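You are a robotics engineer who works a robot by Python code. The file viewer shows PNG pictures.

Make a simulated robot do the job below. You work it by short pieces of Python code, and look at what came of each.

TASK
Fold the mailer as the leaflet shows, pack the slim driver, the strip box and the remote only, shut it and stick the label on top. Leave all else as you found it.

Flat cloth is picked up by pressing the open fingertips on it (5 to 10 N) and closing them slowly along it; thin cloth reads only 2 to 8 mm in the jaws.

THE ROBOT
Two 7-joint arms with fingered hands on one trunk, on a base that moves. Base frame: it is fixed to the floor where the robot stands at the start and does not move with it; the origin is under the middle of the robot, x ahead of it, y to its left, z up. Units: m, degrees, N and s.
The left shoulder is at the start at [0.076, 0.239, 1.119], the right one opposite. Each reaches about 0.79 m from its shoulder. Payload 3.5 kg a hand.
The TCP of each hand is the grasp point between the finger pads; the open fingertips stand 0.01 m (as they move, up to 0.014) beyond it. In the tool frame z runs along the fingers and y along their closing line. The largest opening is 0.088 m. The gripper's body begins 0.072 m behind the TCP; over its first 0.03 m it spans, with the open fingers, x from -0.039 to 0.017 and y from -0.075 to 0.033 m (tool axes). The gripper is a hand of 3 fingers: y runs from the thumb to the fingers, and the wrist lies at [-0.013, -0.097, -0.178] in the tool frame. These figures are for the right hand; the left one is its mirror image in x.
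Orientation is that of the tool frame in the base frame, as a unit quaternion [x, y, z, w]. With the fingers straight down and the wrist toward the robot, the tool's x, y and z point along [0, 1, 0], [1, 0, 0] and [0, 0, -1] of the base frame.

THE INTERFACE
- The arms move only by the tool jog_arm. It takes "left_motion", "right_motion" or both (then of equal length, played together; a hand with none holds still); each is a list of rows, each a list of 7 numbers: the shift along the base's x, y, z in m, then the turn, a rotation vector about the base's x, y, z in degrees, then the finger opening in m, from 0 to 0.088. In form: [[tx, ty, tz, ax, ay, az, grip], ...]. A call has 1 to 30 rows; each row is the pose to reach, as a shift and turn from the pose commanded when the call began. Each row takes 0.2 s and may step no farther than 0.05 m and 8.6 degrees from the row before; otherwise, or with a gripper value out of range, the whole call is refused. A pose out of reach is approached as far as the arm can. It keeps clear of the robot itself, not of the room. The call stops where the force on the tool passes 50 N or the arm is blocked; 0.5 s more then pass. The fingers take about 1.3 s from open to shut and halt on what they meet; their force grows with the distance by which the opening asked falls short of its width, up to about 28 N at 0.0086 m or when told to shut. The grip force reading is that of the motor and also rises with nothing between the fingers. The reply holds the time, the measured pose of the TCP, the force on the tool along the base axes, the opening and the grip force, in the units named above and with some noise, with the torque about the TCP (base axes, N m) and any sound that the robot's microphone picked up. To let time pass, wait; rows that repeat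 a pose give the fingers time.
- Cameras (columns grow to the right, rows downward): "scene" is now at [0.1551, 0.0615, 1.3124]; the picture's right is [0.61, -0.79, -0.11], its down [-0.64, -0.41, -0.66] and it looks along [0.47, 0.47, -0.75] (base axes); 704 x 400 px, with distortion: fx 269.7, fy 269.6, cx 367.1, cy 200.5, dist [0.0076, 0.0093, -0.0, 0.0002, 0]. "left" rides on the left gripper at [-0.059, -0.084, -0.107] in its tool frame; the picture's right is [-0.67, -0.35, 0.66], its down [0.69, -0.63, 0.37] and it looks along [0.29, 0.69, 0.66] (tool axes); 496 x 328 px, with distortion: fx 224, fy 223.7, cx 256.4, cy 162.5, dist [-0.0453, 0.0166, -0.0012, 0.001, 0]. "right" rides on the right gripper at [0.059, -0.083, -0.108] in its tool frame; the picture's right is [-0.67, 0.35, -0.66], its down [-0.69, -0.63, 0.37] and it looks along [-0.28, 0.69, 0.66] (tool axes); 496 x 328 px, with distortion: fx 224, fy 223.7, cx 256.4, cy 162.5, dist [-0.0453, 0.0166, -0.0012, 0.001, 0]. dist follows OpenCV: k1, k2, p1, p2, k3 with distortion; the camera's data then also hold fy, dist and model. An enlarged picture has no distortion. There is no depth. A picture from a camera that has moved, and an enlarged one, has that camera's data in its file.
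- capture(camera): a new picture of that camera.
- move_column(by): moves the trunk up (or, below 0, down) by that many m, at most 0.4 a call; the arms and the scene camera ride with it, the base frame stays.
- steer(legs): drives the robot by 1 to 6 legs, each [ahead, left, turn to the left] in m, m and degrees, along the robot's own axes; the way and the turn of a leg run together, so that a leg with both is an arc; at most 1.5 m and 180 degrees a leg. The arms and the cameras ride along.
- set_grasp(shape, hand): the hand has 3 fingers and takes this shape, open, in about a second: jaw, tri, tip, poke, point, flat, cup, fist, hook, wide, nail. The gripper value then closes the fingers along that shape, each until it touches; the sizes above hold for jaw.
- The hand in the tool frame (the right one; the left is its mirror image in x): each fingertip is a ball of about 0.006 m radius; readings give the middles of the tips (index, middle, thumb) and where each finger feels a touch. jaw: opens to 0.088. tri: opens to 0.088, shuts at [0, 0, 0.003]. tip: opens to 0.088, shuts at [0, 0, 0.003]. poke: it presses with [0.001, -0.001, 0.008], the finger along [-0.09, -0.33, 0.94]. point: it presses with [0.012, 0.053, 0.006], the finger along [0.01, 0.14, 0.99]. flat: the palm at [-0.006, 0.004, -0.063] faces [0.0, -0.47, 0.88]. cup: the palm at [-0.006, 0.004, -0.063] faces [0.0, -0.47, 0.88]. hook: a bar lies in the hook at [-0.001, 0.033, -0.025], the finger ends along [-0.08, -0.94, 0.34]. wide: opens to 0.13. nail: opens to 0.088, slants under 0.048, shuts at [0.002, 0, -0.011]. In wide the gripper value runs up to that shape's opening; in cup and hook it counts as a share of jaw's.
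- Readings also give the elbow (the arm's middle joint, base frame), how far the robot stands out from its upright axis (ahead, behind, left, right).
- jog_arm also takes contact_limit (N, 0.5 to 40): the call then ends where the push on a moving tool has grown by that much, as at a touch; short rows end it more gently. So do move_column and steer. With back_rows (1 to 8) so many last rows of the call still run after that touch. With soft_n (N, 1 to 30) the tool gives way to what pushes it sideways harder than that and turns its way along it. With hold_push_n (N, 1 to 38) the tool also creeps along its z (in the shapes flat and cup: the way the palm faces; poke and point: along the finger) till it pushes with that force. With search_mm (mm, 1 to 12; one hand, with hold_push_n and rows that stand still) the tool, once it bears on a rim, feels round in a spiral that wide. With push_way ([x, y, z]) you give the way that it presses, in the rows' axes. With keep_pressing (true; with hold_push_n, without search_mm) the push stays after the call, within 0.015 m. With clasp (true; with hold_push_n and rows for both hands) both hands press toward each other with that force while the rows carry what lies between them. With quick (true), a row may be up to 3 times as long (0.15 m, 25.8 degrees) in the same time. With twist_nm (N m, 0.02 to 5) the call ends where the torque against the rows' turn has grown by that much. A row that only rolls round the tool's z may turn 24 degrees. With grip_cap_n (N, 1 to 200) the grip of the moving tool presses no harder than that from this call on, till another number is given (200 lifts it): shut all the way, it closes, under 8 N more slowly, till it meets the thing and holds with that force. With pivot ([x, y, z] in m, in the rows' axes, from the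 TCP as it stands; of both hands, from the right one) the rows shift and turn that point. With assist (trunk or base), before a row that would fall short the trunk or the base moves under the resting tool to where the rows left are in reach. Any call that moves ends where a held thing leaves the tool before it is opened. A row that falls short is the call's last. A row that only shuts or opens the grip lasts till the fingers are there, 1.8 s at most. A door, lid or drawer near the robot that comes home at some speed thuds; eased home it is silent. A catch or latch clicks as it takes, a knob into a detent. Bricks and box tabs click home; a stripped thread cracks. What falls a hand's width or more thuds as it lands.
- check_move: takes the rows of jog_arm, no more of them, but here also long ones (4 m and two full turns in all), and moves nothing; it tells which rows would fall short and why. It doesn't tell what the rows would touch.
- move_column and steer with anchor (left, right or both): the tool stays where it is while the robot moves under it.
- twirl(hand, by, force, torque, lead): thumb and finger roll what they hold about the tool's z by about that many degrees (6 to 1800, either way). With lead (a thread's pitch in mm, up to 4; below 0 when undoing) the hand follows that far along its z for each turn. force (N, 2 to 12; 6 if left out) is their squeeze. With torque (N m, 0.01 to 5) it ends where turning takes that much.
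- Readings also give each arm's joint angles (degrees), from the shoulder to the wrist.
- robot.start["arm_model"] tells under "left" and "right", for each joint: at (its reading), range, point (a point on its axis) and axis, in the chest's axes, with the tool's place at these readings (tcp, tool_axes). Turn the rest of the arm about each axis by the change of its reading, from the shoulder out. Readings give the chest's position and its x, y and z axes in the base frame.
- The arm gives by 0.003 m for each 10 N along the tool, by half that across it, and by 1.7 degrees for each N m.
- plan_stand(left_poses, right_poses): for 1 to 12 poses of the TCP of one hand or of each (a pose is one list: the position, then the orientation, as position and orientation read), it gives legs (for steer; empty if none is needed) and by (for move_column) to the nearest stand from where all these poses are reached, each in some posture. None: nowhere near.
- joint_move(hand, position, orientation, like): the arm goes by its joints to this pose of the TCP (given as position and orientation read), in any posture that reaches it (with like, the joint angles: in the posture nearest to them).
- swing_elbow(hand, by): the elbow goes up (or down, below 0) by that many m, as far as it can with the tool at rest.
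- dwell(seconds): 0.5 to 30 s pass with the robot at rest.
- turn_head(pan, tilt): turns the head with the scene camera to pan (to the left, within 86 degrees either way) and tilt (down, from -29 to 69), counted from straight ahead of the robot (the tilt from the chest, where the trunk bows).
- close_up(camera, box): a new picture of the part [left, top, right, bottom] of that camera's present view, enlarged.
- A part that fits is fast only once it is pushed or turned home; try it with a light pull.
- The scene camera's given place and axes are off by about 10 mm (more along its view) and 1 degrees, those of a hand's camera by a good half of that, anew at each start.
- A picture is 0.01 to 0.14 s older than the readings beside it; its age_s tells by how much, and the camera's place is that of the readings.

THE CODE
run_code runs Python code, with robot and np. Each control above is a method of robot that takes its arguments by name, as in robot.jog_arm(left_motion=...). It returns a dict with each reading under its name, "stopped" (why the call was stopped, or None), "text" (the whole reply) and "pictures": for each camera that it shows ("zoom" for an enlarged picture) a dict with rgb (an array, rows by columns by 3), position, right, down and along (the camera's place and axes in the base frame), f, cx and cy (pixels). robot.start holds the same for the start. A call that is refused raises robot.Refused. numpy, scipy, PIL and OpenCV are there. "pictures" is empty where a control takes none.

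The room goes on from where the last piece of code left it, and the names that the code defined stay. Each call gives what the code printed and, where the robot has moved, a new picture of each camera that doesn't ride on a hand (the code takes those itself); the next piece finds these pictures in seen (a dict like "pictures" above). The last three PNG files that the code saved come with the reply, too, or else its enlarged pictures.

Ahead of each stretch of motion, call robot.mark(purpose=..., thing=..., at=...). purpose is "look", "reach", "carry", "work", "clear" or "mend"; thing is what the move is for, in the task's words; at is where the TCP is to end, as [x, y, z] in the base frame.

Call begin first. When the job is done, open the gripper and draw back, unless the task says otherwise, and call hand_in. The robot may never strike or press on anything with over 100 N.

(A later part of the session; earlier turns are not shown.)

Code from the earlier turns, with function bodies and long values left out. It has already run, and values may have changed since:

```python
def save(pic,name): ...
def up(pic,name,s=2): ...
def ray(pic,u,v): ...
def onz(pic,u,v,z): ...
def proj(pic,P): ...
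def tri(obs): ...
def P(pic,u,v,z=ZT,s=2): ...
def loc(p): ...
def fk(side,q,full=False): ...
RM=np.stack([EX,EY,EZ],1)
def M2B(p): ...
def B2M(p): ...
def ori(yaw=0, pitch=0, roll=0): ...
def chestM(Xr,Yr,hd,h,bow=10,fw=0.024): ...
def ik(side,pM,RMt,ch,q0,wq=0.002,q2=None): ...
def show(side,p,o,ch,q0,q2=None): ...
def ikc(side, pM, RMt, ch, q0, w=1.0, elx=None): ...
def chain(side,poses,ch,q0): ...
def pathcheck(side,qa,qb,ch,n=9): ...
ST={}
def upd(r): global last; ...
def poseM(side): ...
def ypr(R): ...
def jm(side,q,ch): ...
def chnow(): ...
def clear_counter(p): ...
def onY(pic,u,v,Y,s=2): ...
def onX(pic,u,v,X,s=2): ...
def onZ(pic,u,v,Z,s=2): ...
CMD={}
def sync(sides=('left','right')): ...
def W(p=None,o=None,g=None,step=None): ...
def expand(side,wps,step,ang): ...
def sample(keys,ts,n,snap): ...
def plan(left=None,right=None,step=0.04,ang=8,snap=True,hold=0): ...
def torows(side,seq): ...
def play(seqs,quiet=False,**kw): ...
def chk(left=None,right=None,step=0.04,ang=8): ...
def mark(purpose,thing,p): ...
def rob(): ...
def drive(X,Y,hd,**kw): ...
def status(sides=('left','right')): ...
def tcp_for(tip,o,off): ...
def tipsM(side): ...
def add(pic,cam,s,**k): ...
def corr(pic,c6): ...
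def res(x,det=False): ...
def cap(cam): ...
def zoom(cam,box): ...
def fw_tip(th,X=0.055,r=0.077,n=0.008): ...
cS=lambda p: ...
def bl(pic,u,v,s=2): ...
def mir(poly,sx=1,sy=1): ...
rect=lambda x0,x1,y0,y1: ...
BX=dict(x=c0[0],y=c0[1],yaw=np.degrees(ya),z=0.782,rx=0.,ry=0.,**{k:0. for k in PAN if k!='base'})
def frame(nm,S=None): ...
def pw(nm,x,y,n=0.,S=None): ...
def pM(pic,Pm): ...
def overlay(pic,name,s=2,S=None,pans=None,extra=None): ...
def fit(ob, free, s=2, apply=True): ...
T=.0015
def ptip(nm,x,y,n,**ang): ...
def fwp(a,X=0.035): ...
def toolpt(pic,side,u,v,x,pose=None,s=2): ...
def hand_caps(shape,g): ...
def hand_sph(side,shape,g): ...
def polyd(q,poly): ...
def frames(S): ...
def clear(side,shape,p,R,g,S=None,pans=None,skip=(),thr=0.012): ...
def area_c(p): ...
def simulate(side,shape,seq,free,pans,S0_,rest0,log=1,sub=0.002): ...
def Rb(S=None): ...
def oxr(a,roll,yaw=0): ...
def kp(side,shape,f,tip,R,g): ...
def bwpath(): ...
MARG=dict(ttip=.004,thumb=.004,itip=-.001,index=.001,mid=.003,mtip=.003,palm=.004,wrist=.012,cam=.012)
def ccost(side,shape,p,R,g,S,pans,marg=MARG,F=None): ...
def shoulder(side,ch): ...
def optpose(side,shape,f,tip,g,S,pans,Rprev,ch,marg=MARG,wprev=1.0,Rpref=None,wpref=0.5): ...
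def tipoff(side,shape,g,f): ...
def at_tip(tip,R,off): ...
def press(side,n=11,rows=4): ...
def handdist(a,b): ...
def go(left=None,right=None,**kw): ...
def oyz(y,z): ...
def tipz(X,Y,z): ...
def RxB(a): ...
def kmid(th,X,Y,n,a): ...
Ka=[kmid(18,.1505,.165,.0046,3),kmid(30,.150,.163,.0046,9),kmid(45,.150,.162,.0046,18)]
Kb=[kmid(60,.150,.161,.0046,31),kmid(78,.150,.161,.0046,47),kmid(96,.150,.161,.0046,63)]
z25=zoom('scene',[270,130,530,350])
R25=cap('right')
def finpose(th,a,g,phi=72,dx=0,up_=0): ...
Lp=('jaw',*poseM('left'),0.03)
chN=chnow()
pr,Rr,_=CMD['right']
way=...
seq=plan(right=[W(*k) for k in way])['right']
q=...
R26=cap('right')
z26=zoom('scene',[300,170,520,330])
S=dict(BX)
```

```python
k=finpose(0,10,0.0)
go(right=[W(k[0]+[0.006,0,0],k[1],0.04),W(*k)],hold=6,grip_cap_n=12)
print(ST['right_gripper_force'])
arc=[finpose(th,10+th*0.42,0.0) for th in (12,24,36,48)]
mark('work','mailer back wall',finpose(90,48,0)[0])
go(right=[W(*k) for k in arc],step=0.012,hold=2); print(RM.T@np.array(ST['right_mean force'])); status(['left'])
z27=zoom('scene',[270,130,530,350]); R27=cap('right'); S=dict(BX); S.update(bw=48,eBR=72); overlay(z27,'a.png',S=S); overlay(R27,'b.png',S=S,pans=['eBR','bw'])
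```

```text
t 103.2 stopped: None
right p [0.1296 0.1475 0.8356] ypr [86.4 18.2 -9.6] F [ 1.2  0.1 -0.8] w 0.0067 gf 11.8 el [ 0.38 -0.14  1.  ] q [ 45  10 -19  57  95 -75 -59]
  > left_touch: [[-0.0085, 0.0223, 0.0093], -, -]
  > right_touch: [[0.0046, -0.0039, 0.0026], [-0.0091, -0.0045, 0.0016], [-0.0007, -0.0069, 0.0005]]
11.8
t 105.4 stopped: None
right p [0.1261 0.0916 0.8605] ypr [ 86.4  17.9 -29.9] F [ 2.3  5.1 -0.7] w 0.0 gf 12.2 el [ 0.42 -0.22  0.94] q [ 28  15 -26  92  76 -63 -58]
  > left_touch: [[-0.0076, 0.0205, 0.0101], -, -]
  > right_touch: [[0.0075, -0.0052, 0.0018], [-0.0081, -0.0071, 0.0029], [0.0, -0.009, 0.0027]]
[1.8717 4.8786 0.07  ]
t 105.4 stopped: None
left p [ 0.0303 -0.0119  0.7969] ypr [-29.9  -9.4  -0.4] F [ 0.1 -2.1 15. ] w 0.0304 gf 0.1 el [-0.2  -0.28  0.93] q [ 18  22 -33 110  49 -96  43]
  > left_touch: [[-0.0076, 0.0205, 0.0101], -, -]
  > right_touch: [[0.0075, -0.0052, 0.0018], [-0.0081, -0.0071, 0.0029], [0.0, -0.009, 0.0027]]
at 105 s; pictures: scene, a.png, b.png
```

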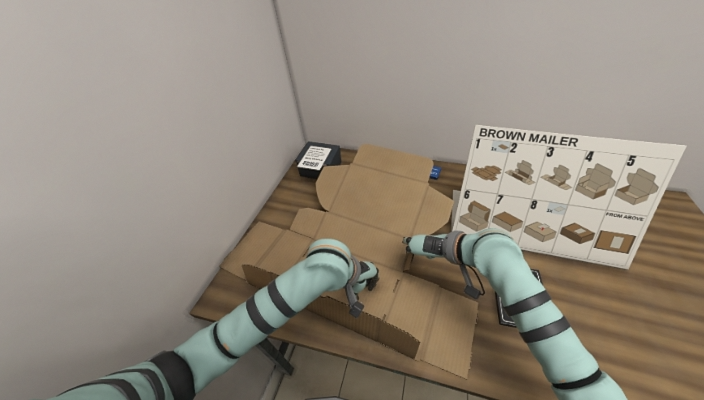

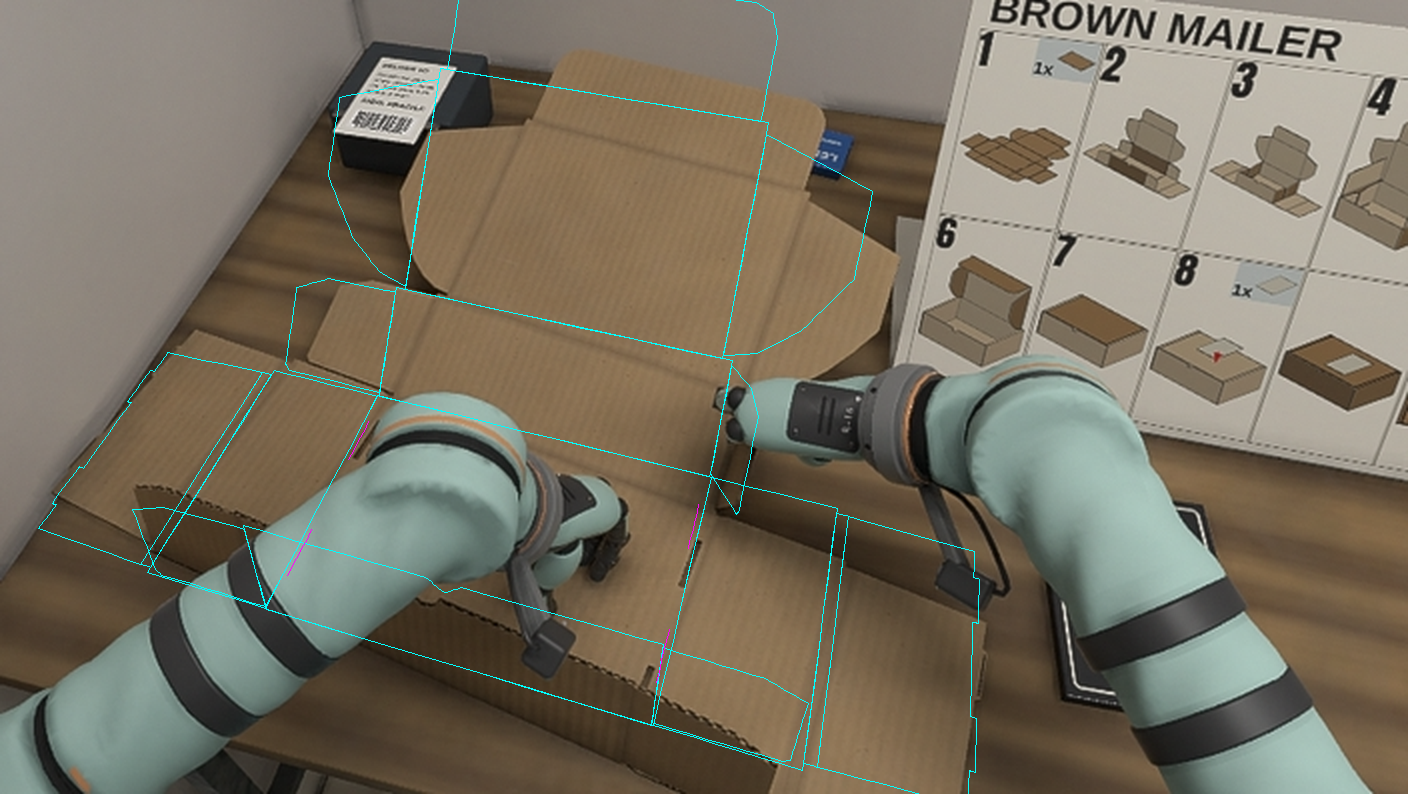

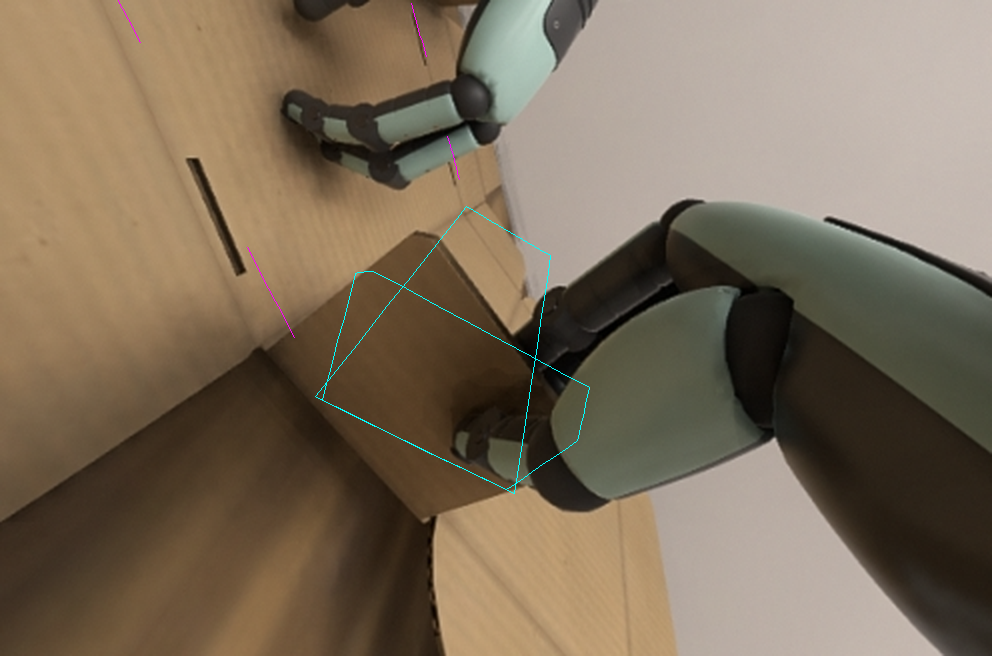

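```python
z27b=zoom('scene',[300,230,520,400]); up(z27b,'a.png')
ob=[(z27,'iR',(.313,.0805,T),(985,622)),(z27,'sR',(.2205,.0875,T),(846,562)),(z27,'iL',(-.313,.0805,T),(197,331)),(z27,'base',(.127,.0635,T),(699,541)),(z27,'base',(.127,.029,T),(682,586)),(z27,'base',(.127,-.029,T),(651,667)),
(z27,'lid',(.1227,.343,T),(811,192)),(z27,'lid',(-.1227,.343,T),(526,121)),(z27,'wL',(-.2,.248,T),(400,194)),(z27,'wR',(.2,.309,T),(899,258)),(z27,'eFL',(-.212,-.157),(137,486)),(z27,'lid',(-.1227,.175,T),(447,293)),(z27,'eBL',(-.208,.091,T),(309,362)),(z27,'iL',(-.313,-.0805,T),(55,495)),
(R27,'base',(.127,.0635,T),(240,273)),(R27,'base',(.127,.029,T),(192,158)),(R27,'base',(.131,.089,T),(260,349)),(R27,'eBR',(.208,.091),(417,232)),(R27,'bw',(.13,.174),(424,520))]
BX.update(yaw=-10,bw=25,eBR=75)
fit(ob,['x','y','z','rx','ry','yaw','fw','bw','lid','eBR'])
R_,t_=frame('eBR'); print('R tips in ear',(tipsM('right')-t_)@R_)
R_,t_=frame('base'); print('L tips in base',(tipsM('left')-t_)@R_)
print('wing tip',pw('wR',.2,.309),pw('wR',.2,.248),'flap',pw('iR',.3165,.06),pw('iR',.313,-.08))
```

```text
{'x': -0.0286, 'y': 0.0025, 'z': 0.7808, 'rx': -0.0, 'ry': -0.1724, 'yaw': -10.7132, 'fw': 102.0468, 'bw': 24.4936, 'lid': -2.3177, 'eBR': 78.1142} res mm [-0.3  1.7 -1.9 -0.1  0.6  1.3  0.3  1.1  0.3  0.8  0.2  1.7 -0.6  1.8
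 -0.3 -1.1  0.2 -0.9  0.6  0.4  0.6  0.7 -1.   3.3  1.5  0.1 -1.4 -0.8
  1.1  0.5  0.9  1.4  2.5  1.   0.3  0.5  1.7  0.9]
R tips in ear [[ 0.1872  0.1406  0.0059]
 [ 0.189   0.1557  0.0065]
 [ 0.1861  0.1477 -0.006 ]]
L tips in base [[ 0.0722  0.0133  0.0092]
 [ 0.0588  0.0193  0.0098]
 [ 0.0535 -0.0236  0.0174]]
wing tip [0.2214 0.25   0.8718] [0.211  0.1945 0.8488] flap [0.2935 0.0026 0.7817] [ 0.2641 -0.1343  0.7817]
at 105 s; pictures: a.png
```

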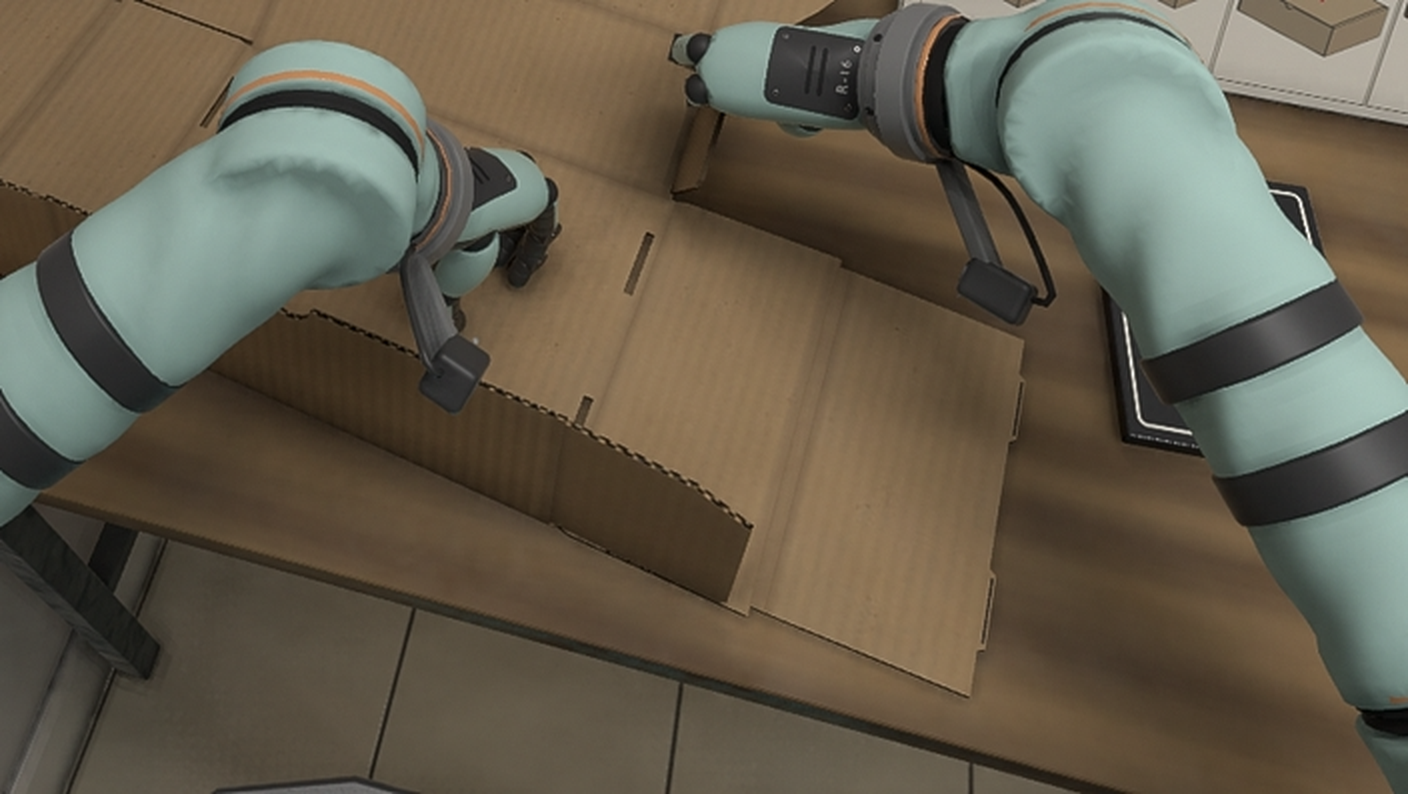

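```python
BX.update(z=0.782,rx=0,ry=0)
pr,Rr=poseM('right'); sync(['right'])
R_,t_=frame('eBR'); loc_=(pr-t_)@R_; print(loc_)
def fin2(th,a,phi=78):
    return (ptip('eBR',*loc_,bw=th,eBR=phi),RxB(a)@Rr,0.0)
arc=[fin2(36,11),fin2(48,20),fin2(62,26),fin2(76,29),fin2(89,30)]
Lp=('jaw',*poseM('left'),0.03); q=np.array(ST['right_joint angles']); chN=chnow()
for th,k in zip((36,48,62,76,89),arc):
    S=dict(BX); S.update(bw=th); q,e,er,el,wr=ik('right',k[0],k[1],chN,q)
    print(th,q.round(0),round(e,3),el.round(2),handdist(Lp,('jaw',*k)),{a:b for a,b in clear('right','jaw',*k,S,thr=0.025).items() if a[1]!='eBR'},pw('wR',.2,.309,0,S))
```

```text
[0.1895 0.1463 0.007 ]
36 [ 22.  14. -27.  98.  66. -58. -64.] 0.0 [ 0.42 -0.25  0.93] (np.float64(0.043), 'palm', 'index') {} [0.2176 0.2283 0.9109]
48 [ 16.  13. -29. 104.  58. -52. -71.] 0.0 [ 0.42 -0.28  0.92] (np.float64(0.03), 'palm', 'index') {} [0.2118 0.1981 0.9455]
62 [ 11.  12. -31. 107.  51. -47. -76.] 0.0 [ 0.42 -0.31  0.91] (np.float64(0.023), 'palm', 'index') {} [0.2037 0.1549 0.9767]
76 [  7.  12. -33. 108.  47. -43. -80.] 0.0 [ 0.42 -0.33  0.91] (np.float64(0.023), 'palm', 'mid') {} [0.1943 0.1055 0.9963]
89 [  5.  12. -35. 108.  45. -40. -83.] 0.0 [ 0.42 -0.34  0.91] (np.float64(0.026), 'palm', 'mid') {('palm', 'fw'): 21.3, ('palm', 'eFR'): 21.7} [0.1851 0.0568 1.0032]
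at 105 s; pictures: none, as the robot has not moved
```

```python
press('left',22,rows=5)
mark('work','mailer back wall',arc[-1][0])
go(right=[W(*k) for k in arc[:3]],step=0.009,hold=2,grip_cap_n=18); print(RM.T@np.array(ST['right_mean force'])); status(['left'])
z28=zoom('scene',[270,130,530,350]); R28=cap('right'); S=dict(BX); S.update(bw=62); overlay(z28,'a.png',S=S); overlay(R28,'b.png',S=S,pans=['eBR','bw'])
```

```text
t 106.8 stopped: None
left p [ 0.0329 -0.0109  0.7958] ypr [-30.   -9.   -0.4] F [-0.2 -1.9 21. ] w 0.0315 gf 0.0 el [-0.2  -0.27  0.93] q [ 18  22 -34 110  48 -94  43]
  > left_touch: [[-0.0085, 0.0189, 0.0094], [0.0074, 0.0184, 0.0087], -]
  > right_touch: [[0.0057, -0.0047, 0.0023], [-0.0083, -0.0057, 0.0013], [-0.0001, -0.0078, 0.0026]]
t 108.7 stopped: None
right p [0.1151 0.0376 0.8613] ypr [ 89.6  12.8 -56.1] F [ 0.8  5.6 -0.6] w 0.0 gf 17.1 el [ 0.42 -0.31  0.91] q [ 11  13 -31 107  51 -46 -77]
  > left_touch: [[-0.0082, 0.0216, 0.0098], [0.0078, 0.0195, 0.0095], -]
  > right_touch: [[0.0046, -0.0052, 0.0019], [-0.0089, -0.0067, 0.0035], [0.0001, -0.008, 0.0024]]
[ 1.4079  5.6742 -1.28  ]
t 108.7 stopped: None
left p [ 0.032  -0.011   0.7962] ypr [-30.1  -9.   -0.4] F [-1.6 -5.2 21.4] w 0.0305 gf 0.0 el [-0.2  -0.27  0.93] q [ 18  22 -33 110  49 -95  43]
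  > left_touch: [[-0.0082, 0.0216, 0.0098], [0.0078, 0.0195, 0.0095], -]
  > right_touch: [[0.0046, -0.0052, 0.0019], [-0.0089, -0.0067, 0.0035], [0.0001, -0.008, 0.0024]]
at 109 s; pictures: scene, a.png, b.png
```

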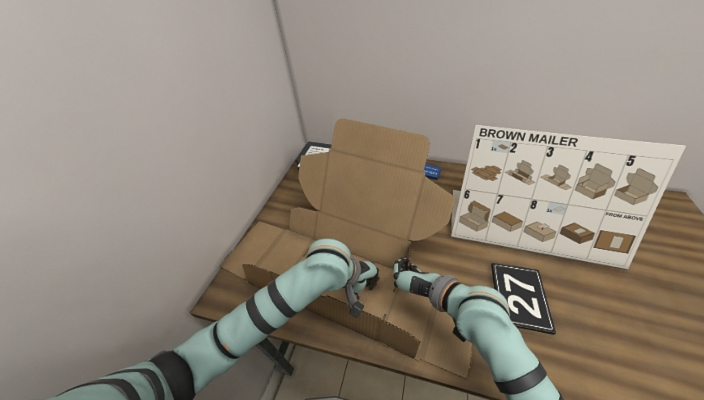

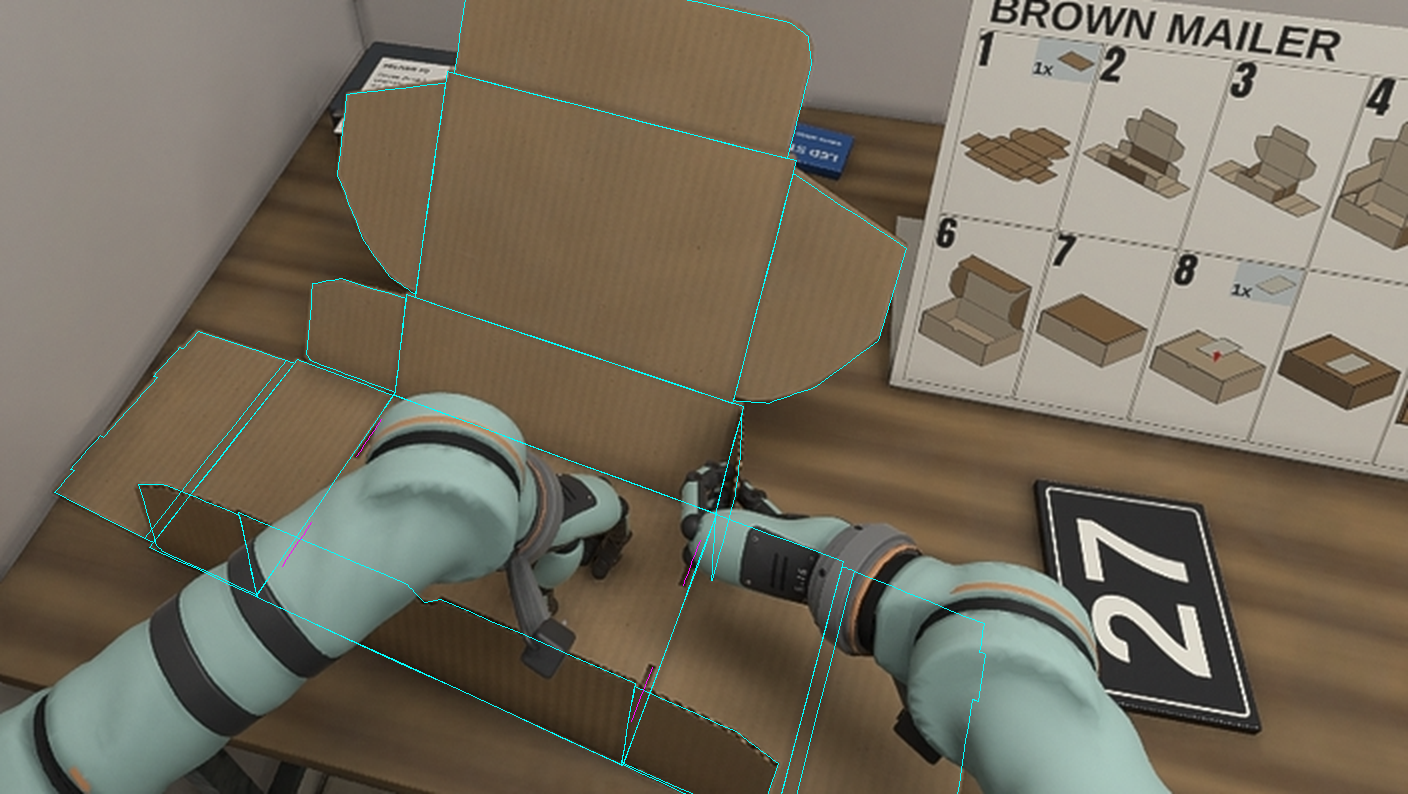

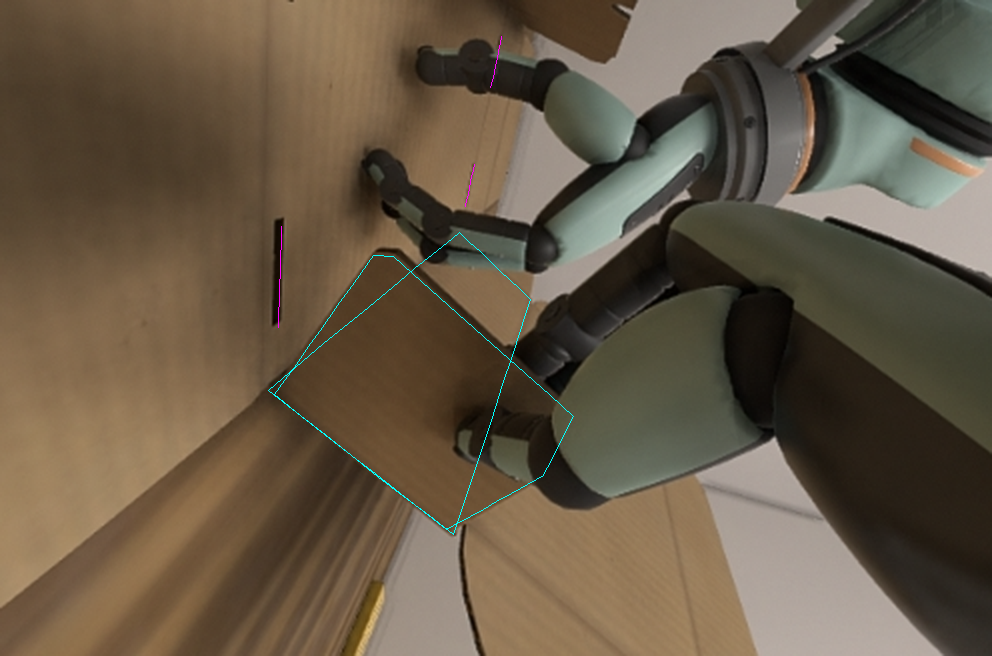

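```python
go(right=[W(*k) for k in arc[3:]],step=0.009,hold=2); print(RM.T@np.array(ST['right_mean force']))
R29=cap('right'); S=dict(BX); S.update(bw=89); overlay(R29,'a.png',S=S,pans=['eBR','bw'])
go(right=[W(*fin2(76,22)),W(*fin2(60,14,70))],step=0.012,hold=2); print(RM.T@np.array(ST['right_mean force']))
z30=zoom('scene',[270,100,530,350]); S=dict(BX); S.update(bw=60,eBR=70); overlay(z30,'b.png',S=S)
```

```text
t 110.8 stopped: None
right p [0.1096 0.0031 0.8415] ypr [ 90.6  11.6 -59.8] F [1.  6.3 1.4] w 0.0 gf 18.0 el [ 0.42 -0.35  0.91] q [  4  12 -35 109  45 -39 -83]
  > left_touch: [[-0.008, 0.0223, 0.0111], -, -]
  > right_touch: [[0.0045, -0.0041, 0.0013], [-0.0091, -0.005, 0.0039], [0.0006, -0.0092, 0.0034]]
[0.7409 5.4815 1.09  ]
t 112.7 stopped: None
right p [0.1261 0.0394 0.8594] ypr [ 87.7  15.4 -44. ] F [0.6 0.6 1.5] w 0.0 gf 18.0 el [ 0.43 -0.28  0.92] q [ 16  16 -30 107  60 -55 -63]
  > left_touch: [[-0.0083, 0.0219, 0.0099], -, -]
  > right_touch: [[0.0053, -0.0061, 0.0015], [-0.0087, -0.0061, 0.003], [0.0001, -0.0089, 0.0022]]
[0.2101 0.6529 1.46  ]
at 113 s; pictures: scene, a.png, b.png
```

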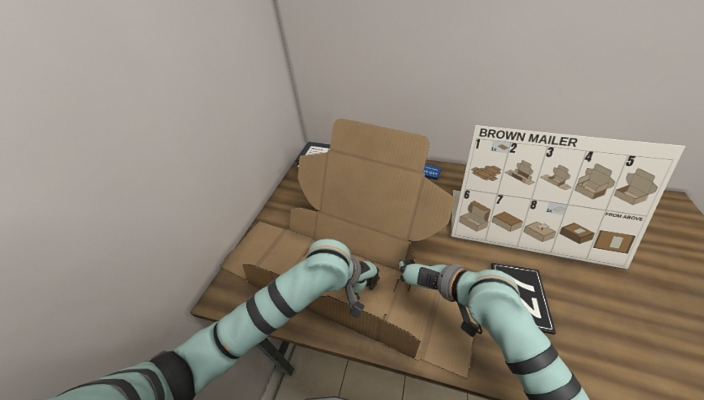

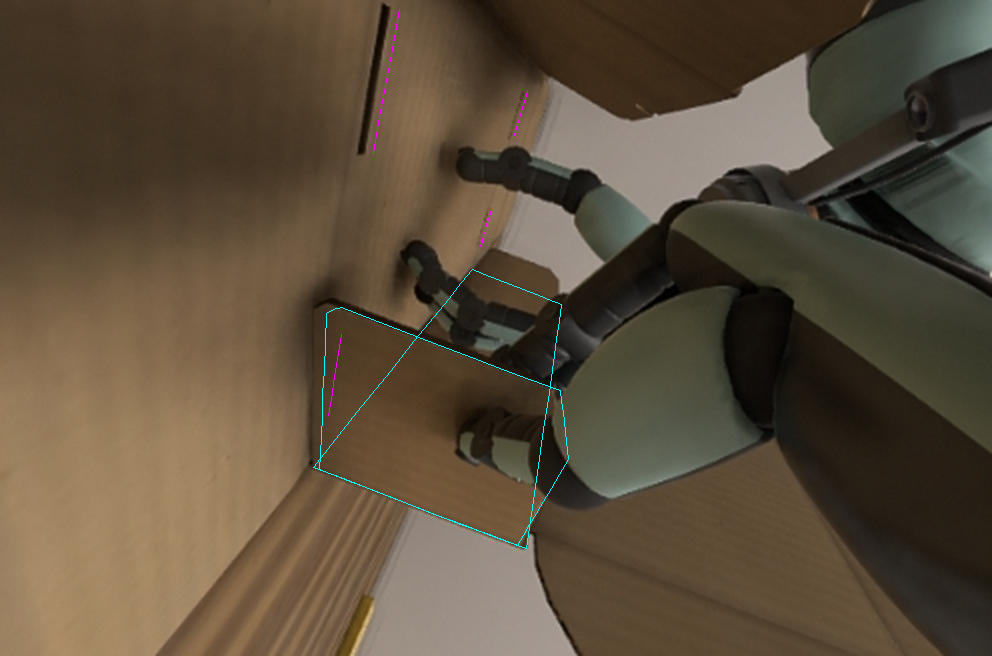

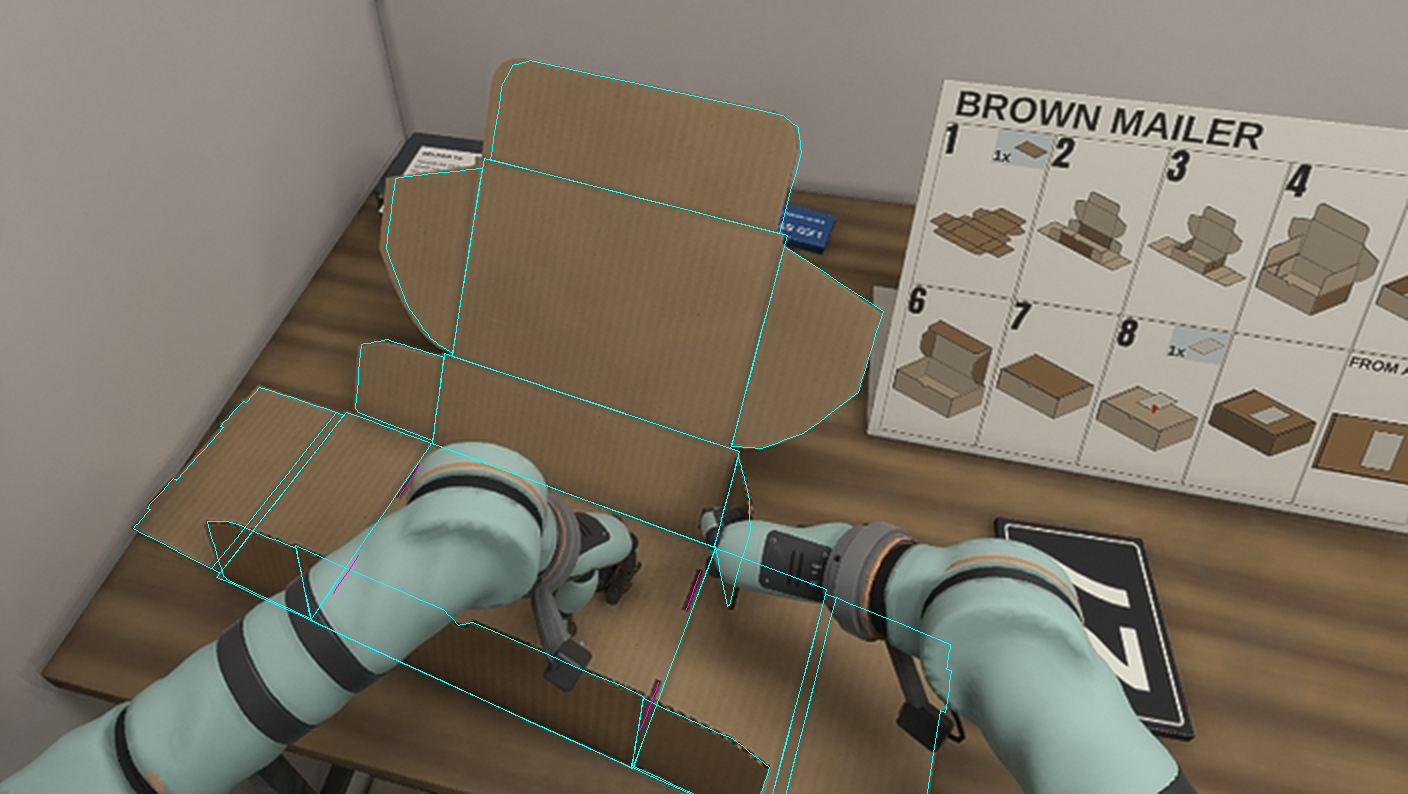

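```python
Rr=CMD['right'][1]
def earp(phi,th,g=0.088):
    off=np.array([-0.002,g/2+0.0055,0.003]); return (ptip('eBR',0.188,0.146,0.008,bw=th,eBR=phi)-Rr@off,Rr,g)
way=[earp(66,57,0.04),earp(55,54),earp(35,53),earp(15,51),earp(-5,49),earp(-20,48)]
for k,(ph,th) in zip(way,((50,55),(48,54),(35,53),(15,51),(-5,49),(-20,48))):
    S=dict(BX); S.update(bw=th,eBR=ph); print(handdist(Lp,('jaw',*k)),clear('right','jaw',*k,S,thr=0.02))
mark('mend','mailer back ear',way[-1][0])
go(right=[W(*way[0]),W(*way[1])],step=0.008,hold=2,grip_cap_n=200)
go(right=[W(*k) for k in way[2:]],step=0.012,hold=2); print(RM.T@np.array(ST['right_mean force']))
z31=zoom('scene',[340,200,500,330]); S=dict(BX); S.update(bw=48,eBR=-20); overlay(z31,'a.png',S=S,pans=['eBR','bw'])
R31=cap('right'); overlay(R31,'b.png',S=S,pans=['eBR','bw'])
```

```text
(np.float64(0.053), 'palm', 'index') {('itip', 'eBR'): 17.5, ('thumb', 'eBR'): 17.1, ('mtip', 'eBR'): 17.0, ('ttip', 'eBR'): 16.5}
(np.float64(0.071), 'palm', 'index') {('mid', 'eBR'): 15.7, ('itip', 'eBR'): 7.5, ('mtip', 'eBR'): 7.1, ('index', 'eBR'): 16.2}
(np.float64(0.091), 'palm', 'index') {('mid', 'eBR'): 11.2, ('itip', 'eBR'): 0.7, ('mtip', 'eBR'): -0.1, ('index', 'eBR'): 12.2}
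(np.float64(0.107), 'index', 'index') {('mid', 'eBR'): 14.2, ('itip', 'eBR'): 0.9, ('mtip', 'eBR'): -0.3, ('index', 'eBR'): 15.4}
(np.float64(0.12), 'index', 'index') {('mid', 'eBR'): 15.4, ('itip', 'eBR'): 0.9, ('mtip', 'eBR'): -0.3, ('index', 'eBR'): 16.7}
(np.float64(0.125), 'index', 'index') {('mid', 'eBR'): 15.0, ('itip', 'eBR'): 1.0, ('mtip', 'eBR'): -0.4, ('index', 'eBR'): 16.4, ('ttip', 'table'): 9.7}
t 115.9 stopped: None
right p [0.1874 0.0547 0.8508] ypr [ 87.6  15.5 -44. ] F [-0.5  0.6 -0.5] w 0.0878 gf 0.1 el [ 0.48 -0.28  0.94] q [ 16  26 -28 105  73 -50 -72]
  > left_touch: [[-0.0079, 0.0222, 0.0097], -, -]
t 118.4 stopped: None
right p [0.2268 0.104  0.8114] ypr [ 87.6  15.5 -44. ] F [ 0.2 -1.   1. ] w 0.0883 gf 0.1 el [ 0.48 -0.25  0.95] q [ 21  26 -25  88  90 -48 -93]
  > left_touch: [[-0.008, 0.0217, 0.0103], -, -]
  > right_touch: [[0.0058, 0.0485, 0.007], -, -]
[-0.0327 -0.5822  0.84  ]
at 118 s; pictures: scene, a.png, b.png
```

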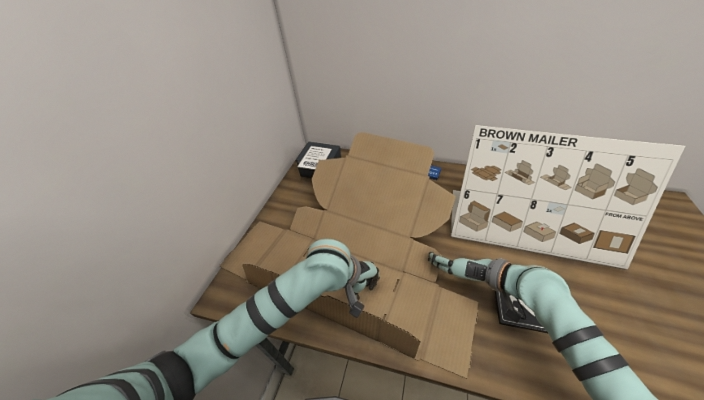

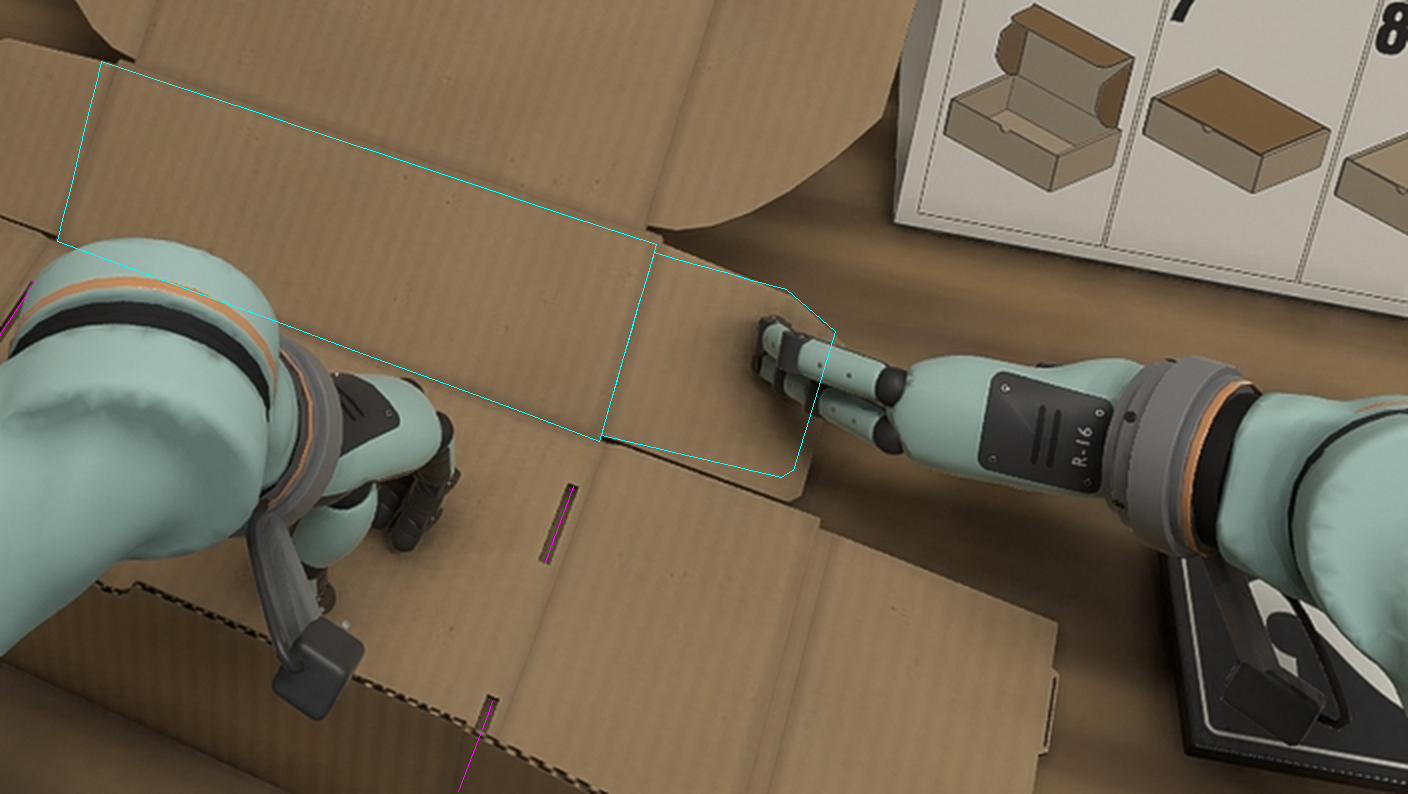

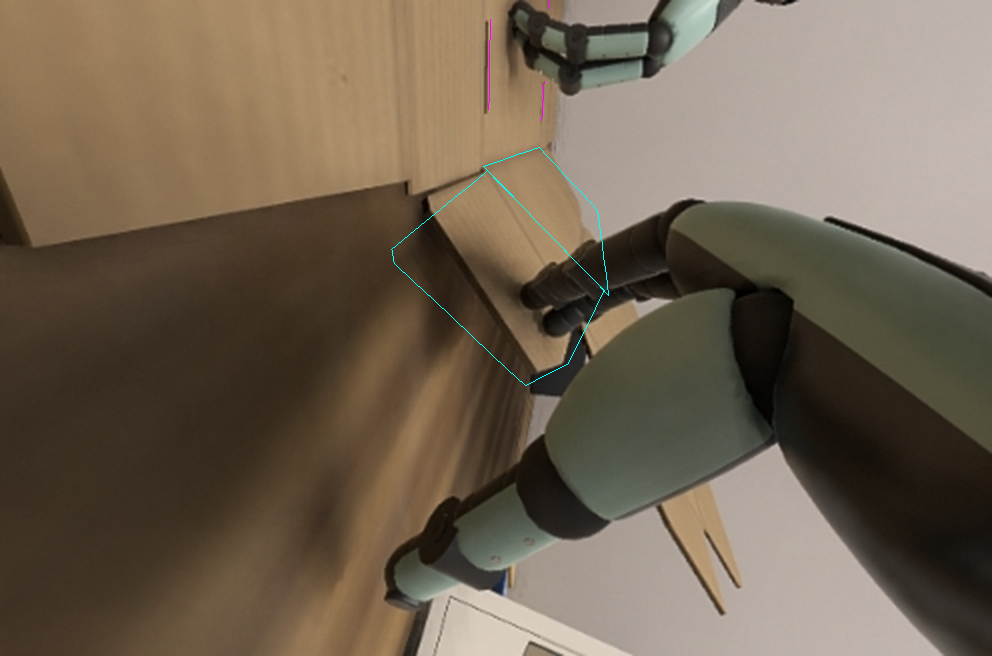

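```python
pr=CMD['right'][0]
mark('clear','mailer back ear',pr+[0.035,-0.035,0.04])
go(right=[W(pr+[0.002,-0.018,0.016]),W(pr+[0.035,-0.035,0.04])],step=0.014,hold=1)
z32=zoom('scene',[270,100,530,350]); R32=cap('right'); up(z32,'a.png'); up(R32,'b.png')
```

```text
t 120.0 stopped: None
right p [0.2612 0.0689 0.8489] ypr [ 87.6  15.5 -44. ] F [-0.1  0.   0.3] w 0.0883 gf 0.0 el [ 0.53 -0.28  0.96] q [ 15  35 -23 102  90 -50 -84]
  > left_touch: [[-0.0083, 0.0223, 0.0109], -, -]
at 120 s; pictures: scene, a.png, b.png
```

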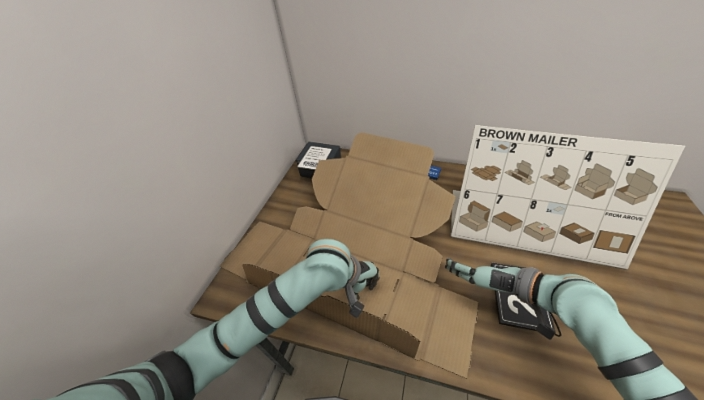

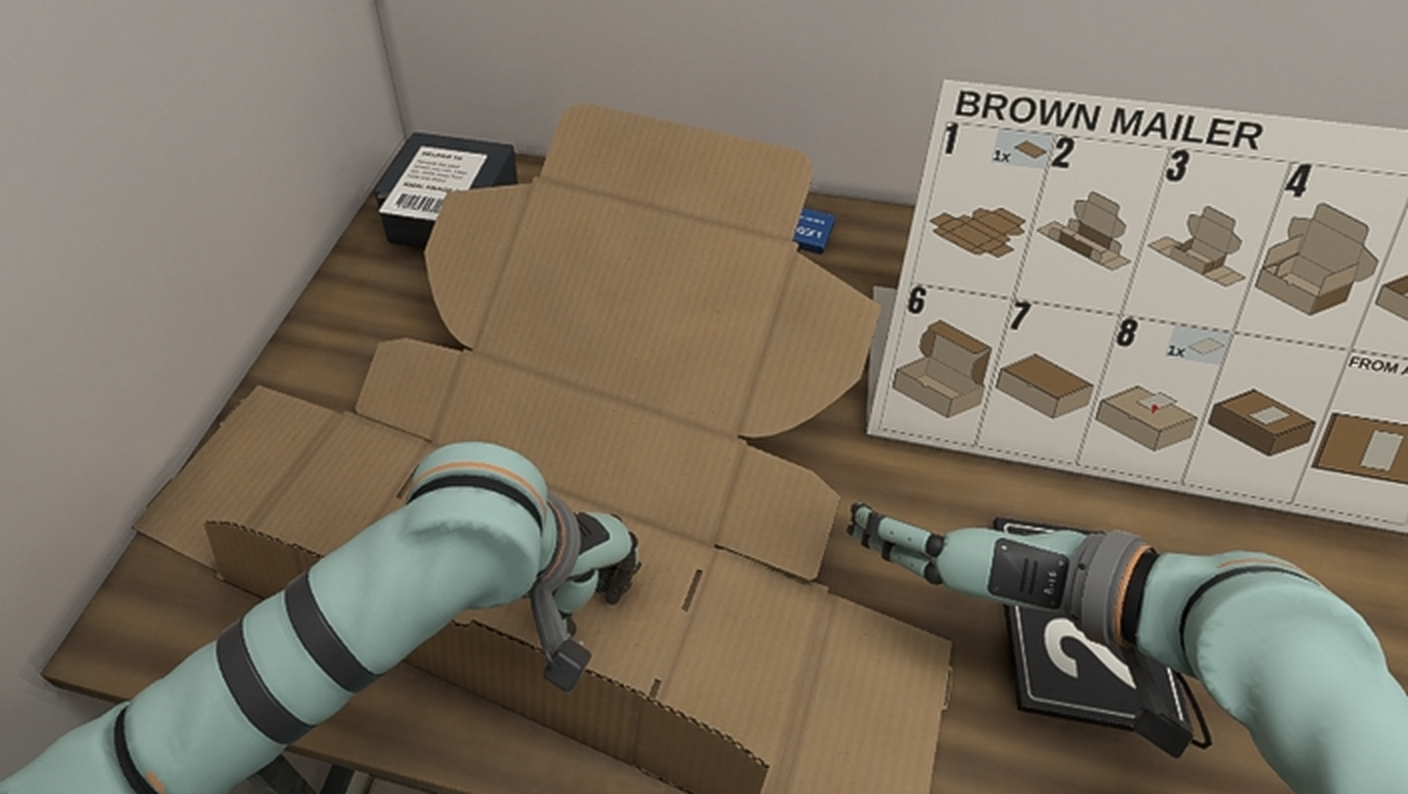

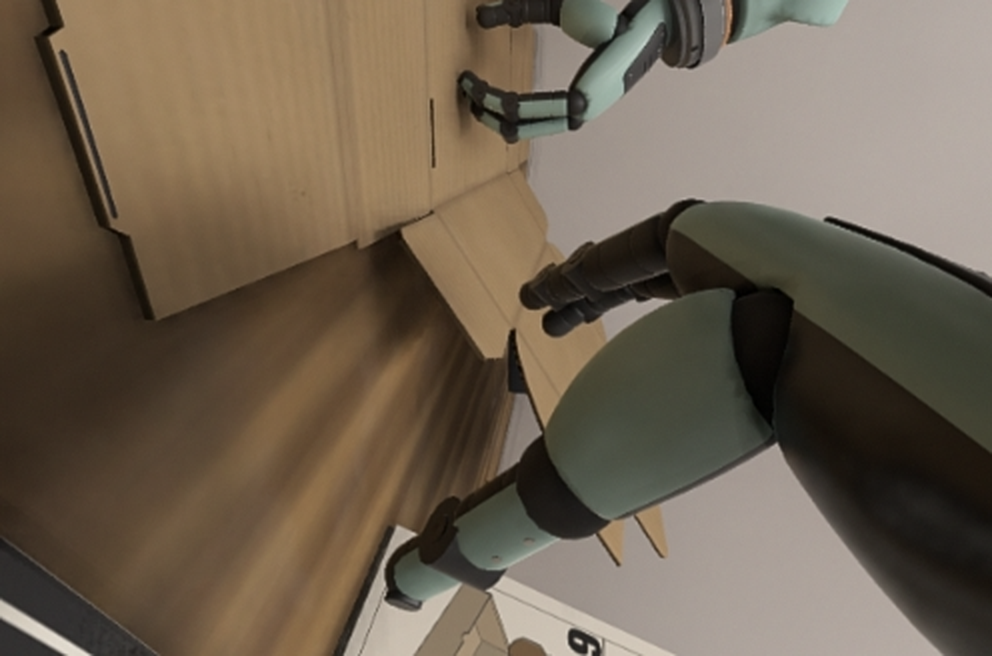

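```python
BX.update(bw=40,eBR=10,lid=-2)
fit([(z32,'iR',(.313,.0805,T),(951,642)),(z32,'sR',(.2205,.0875,T),(829,587)),(z32,'iL',(-.313,.0805,T),(259,386)),(z32,'iL',(-.313,-.0805,T),(135,527)),(z32,'base',(.127,.0635,T),(700,570)),(z32,'base',(.127,.029,T),(685,610)),(z32,'base',(.127,-.029,T),(657,680)),
(z32,'lid',(.1227,.343,T),(800,244)),(z32,'lid',(-.1227,.343,T),(535,178)),(z32,'wL',(-.2,.248,T),(425,253)),(z32,'wR',(.2,.309,T),(880,307)),(z32,'eFL',(-.212,-.157),(205,523)),(z32,'eFR',(.212,-.157),(769,767)),(z32,'lid',(.1227,.175,T),(737,436)),(z32,'eBR',(.212,.157,T),(841,497)),(z32,'eBR',(.208,.091,T),(811,580)),(z32,'eBL',(-.208,.091,T),(358,410)),
(R32,'eBR',(.212,.095),(400,233)),(R32,'eBR',(.212,.157),(484,359)),(R32,'iR',(.313,.0805,T),(158,319))],['x','y','yaw','fw','bw','lid','eBR','wR'])
print(pw('wR',.2,.309),pw('wR',.2,.248),pw('lid',.12,.19))
```

```text
{'x': -0.0288, 'y': 0.0032, 'yaw': -10.7569, 'fw': 100.6009, 'bw': 36.2071, 'lid': -3.6823, 'eBR': 6.9343, 'wR': 6.4246} res mm [-0.4  0.5 -1.8  0.6  0.7 -0.6 -2.2 -0.2  0.3  0.4  0.4 -0.3  0.9  1.2
 -1.   1.6 -0.4 -0.2 -0.  -0.6  1.1 -0.2  0.5 -0.9 -0.4  1.1  0.4  2.2
 -0.1  0.7 -0.4 -0.1  0.6  1.7  1.1  6.   1.2  1.4  3.6  1.2]
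[0.217  0.2278 0.9128] [0.2074 0.1772 0.88  ] [0.121  0.1486 0.8415]
at 120 s; pictures: none, as the robot has not moved
```

```python
chN=chnow(); ql=np.array(ST['left_joint angles'])
S=dict(BX); S.update(bw=136,lid=0,eBR=3,wR=6,fw=58)
res_=[]
for Y in (-0.02,-0.03,-0.04):
  for yaw in (0,-15,-30):
    for pitch in (10,16,22):
      for roll in (0,10):
        R=Rb()@ori(yaw,pitch,roll); g=0.0
        Pn,Rn,Nn=hand_sph('left','jaw',g); low=((Pn@R.T)[:,2]-Rn).min()
        p=pw('base',0.075,Y); p[2]=0.7835-low
        c=clear('left','jaw',p,R,g,S,pans=['fw','eFR','bw','lid','tuck'],thr=0.05)
        f=min([v for k,v in c.items() if k[1] in('fw','eFR')]+[50]); b=min([v for k,v in c.items() if k[1] in('bw','lid','tuck')]+[50])
        res_.append((min(f,b),f,b,Y,yaw,pitch,roll,min(c,key=lambda k:c[k] if k[1]!='table' else 99)))
for r_ in sorted(res_,reverse=True)[:10]: print(r_)
```

```text
(2.6, 2.8, 2.6, -0.03, 0, 16, 0, ('palm', 'lid'))
(2.3, 3.2, 2.3, -0.04, -30, 16, 10, ('wrist', 'tuck'))
(1.7, 3.4, 1.7, -0.03, 0, 16, 10, ('palm', 'lid'))
(1.7, 1.7, 5.6, -0.04, -15, 16, 0, ('wrist', 'fw'))
(1.6, 4.0, 1.6, -0.03, -15, 16, 10, ('palm', 'lid'))
(1.3, 1.3, 8.5, -0.04, -15, 16, 10, ('wrist', 'fw'))
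(1.1, 1.1, 8.6, -0.04, 0, 16, 10, ('wrist', 'fw'))
(0.4, 0.4, 9.5, -0.04, 0, 16, 0, ('wrist', 'fw'))
(-0.9, -0.9, 2.3, -0.03, -30, 22, 0, ('wrist', 'fw'))
(-1.0, 0.8, -1.0, -0.02, -30, 22, 10, ('palm', 'lid'))
at 120 s; pictures: none, as the robot has not moved
```

```python
M3=dict(MARG); M3.update(ttip=-.001,thumb=0.0,itip=0,mtip=0,wrist=.008,cam=.008)
K3=[]; Rp=oxr(-45,78,10); q=np.array(ST['right_joint angles'])
for th in (37,52,68,84,100,113,125,137):
    S=dict(BX); S.update(bw=th,lid=0,wR=14,eBR=5,fw=58)
    tip=pw('lid',0.113,0.192,-0.0078,S)
    k=optpose('right','jaw','t',tip,0.0,S,['base','bw','lid','wR','eBR','fw','eFR','sR','iR'],Rp,chN,marg=M3,Rpref=oxr(-45+(th-37)*0.55,80-(th-37)*0.25,20+(th-37)*0.15),wpref=1.5); Rp=k[1]; K3.append(k)
    q,e,er,el,wr=ik('right',k[0],k[1],chN,q)
    print(th,'y',k[1][:,1].round(2),'z',k[1][:,2].round(2),q.round(0),round(e,3),el.round(2),wr.round(2),{a:b for a,b in clear('right','jaw',*k,S,thr=0.03).items() if b<5 or a[1] in ('LEAF','table')})
```

```text
37 y [-0.13  0.7  -0.7 ] z [-0.99 -0.03  0.15] [  49.   20.  -61.   44.  -34.   37. -169.] 0.0 [ 0.42 -0.13  1.01] [0.3  0.09 0.87] {('thumb', 'lid'): 2.9, ('ttip', 'lid'): -2.4, ('thumb', 'wR'): -6.7, ('ttip', 'wR'): -2.4, ('wrist', 'eBR'): 3.1, ('mid', 'table'): 5.4, ('mtip', 'table'): 26.2, ('wrist', 'table'): 23.9, ('index', 'table'): 17.5, ('palm', 'table'): 3.2}
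52 y [-0.22  0.75 -0.63] z [-0.98 -0.15  0.16] [  45.   20.  -50.   48.  -51.   44. -169.] 0.0 [ 0.42 -0.15  1.  ] [0.31 0.09 0.88] {('thumb', 'lid'): 4.0, ('ttip', 'lid'): -1.2, ('thumb', 'wR'): -1.6, ('ttip', 'wR'): -1.2, ('mid', 'table'): 27.0, ('palm', 'table'): 24.3}
68 y [-0.24  0.84 -0.49] z [-0.96 -0.28 -0.  ] [  45.   25.  -52.   60.  -59.   41. -169.] 0.0 [ 0.45 -0.15  1.01] [0.3  0.08 0.91] {('thumb', 'lid'): 4.3, ('ttip', 'lid'): -0.5, ('thumb', 'wR'): 0.5, ('ttip', 'wR'): -0.5}
84 y [-0.27  0.89 -0.35] z [-0.93 -0.34 -0.15] [  45.   30.  -55.   72.  -64.   34. -168.] 0.0 [ 0.47 -0.15  1.01] [0.3  0.06 0.93] {('ttip', 'lid'): 0.0, ('thumb', 'wR'): 2.1, ('ttip', 'wR'): 0.4}
100 y [-0.3   0.93 -0.22] z [-0.89 -0.36 -0.29] [  45.   34.  -59.   82.  -71.   27. -166.] 0.0 [ 0.49 -0.15  1.02] [0.29 0.04 0.95] {('ttip', 'lid'): 0.0, ('thumb', 'wR'): 3.9, ('ttip', 'wR'): 1.3}
113 y [-0.34  0.94 -0.1 ] z [-0.85 -0.35 -0.41] [  47.   38.  -66.   89.  -78.   19. -161.] 0.0 [ 0.5  -0.15  1.03] [0.28 0.01 0.95] {('ttip', 'lid'): -0.0, ('ttip', 'wR'): 1.9}
125 y [-0.37  0.93  0.  ] z [-0.8  -0.31 -0.51] [  45.   38.  -67.   94. -101.   16. -146.] 0.0 [ 0.51 -0.16  1.03] [ 0.27 -0.01  0.95] {('ttip', 'lid'): -0.0, ('ttip', 'wR'): 2.5}
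137 y [-0.4   0.91  0.1 ] z [-0.75 -0.26 -0.61] [  39.   36.  -61.   98. -124.   22. -141.] 0.0 [ 0.5  -0.18  1.  ] [ 0.26 -0.03  0.95] {('ttip', 'lid'): -0.0, ('ttip', 'wR'): 3.0}
at 120 s; pictures: none, as the robot has not moved
```

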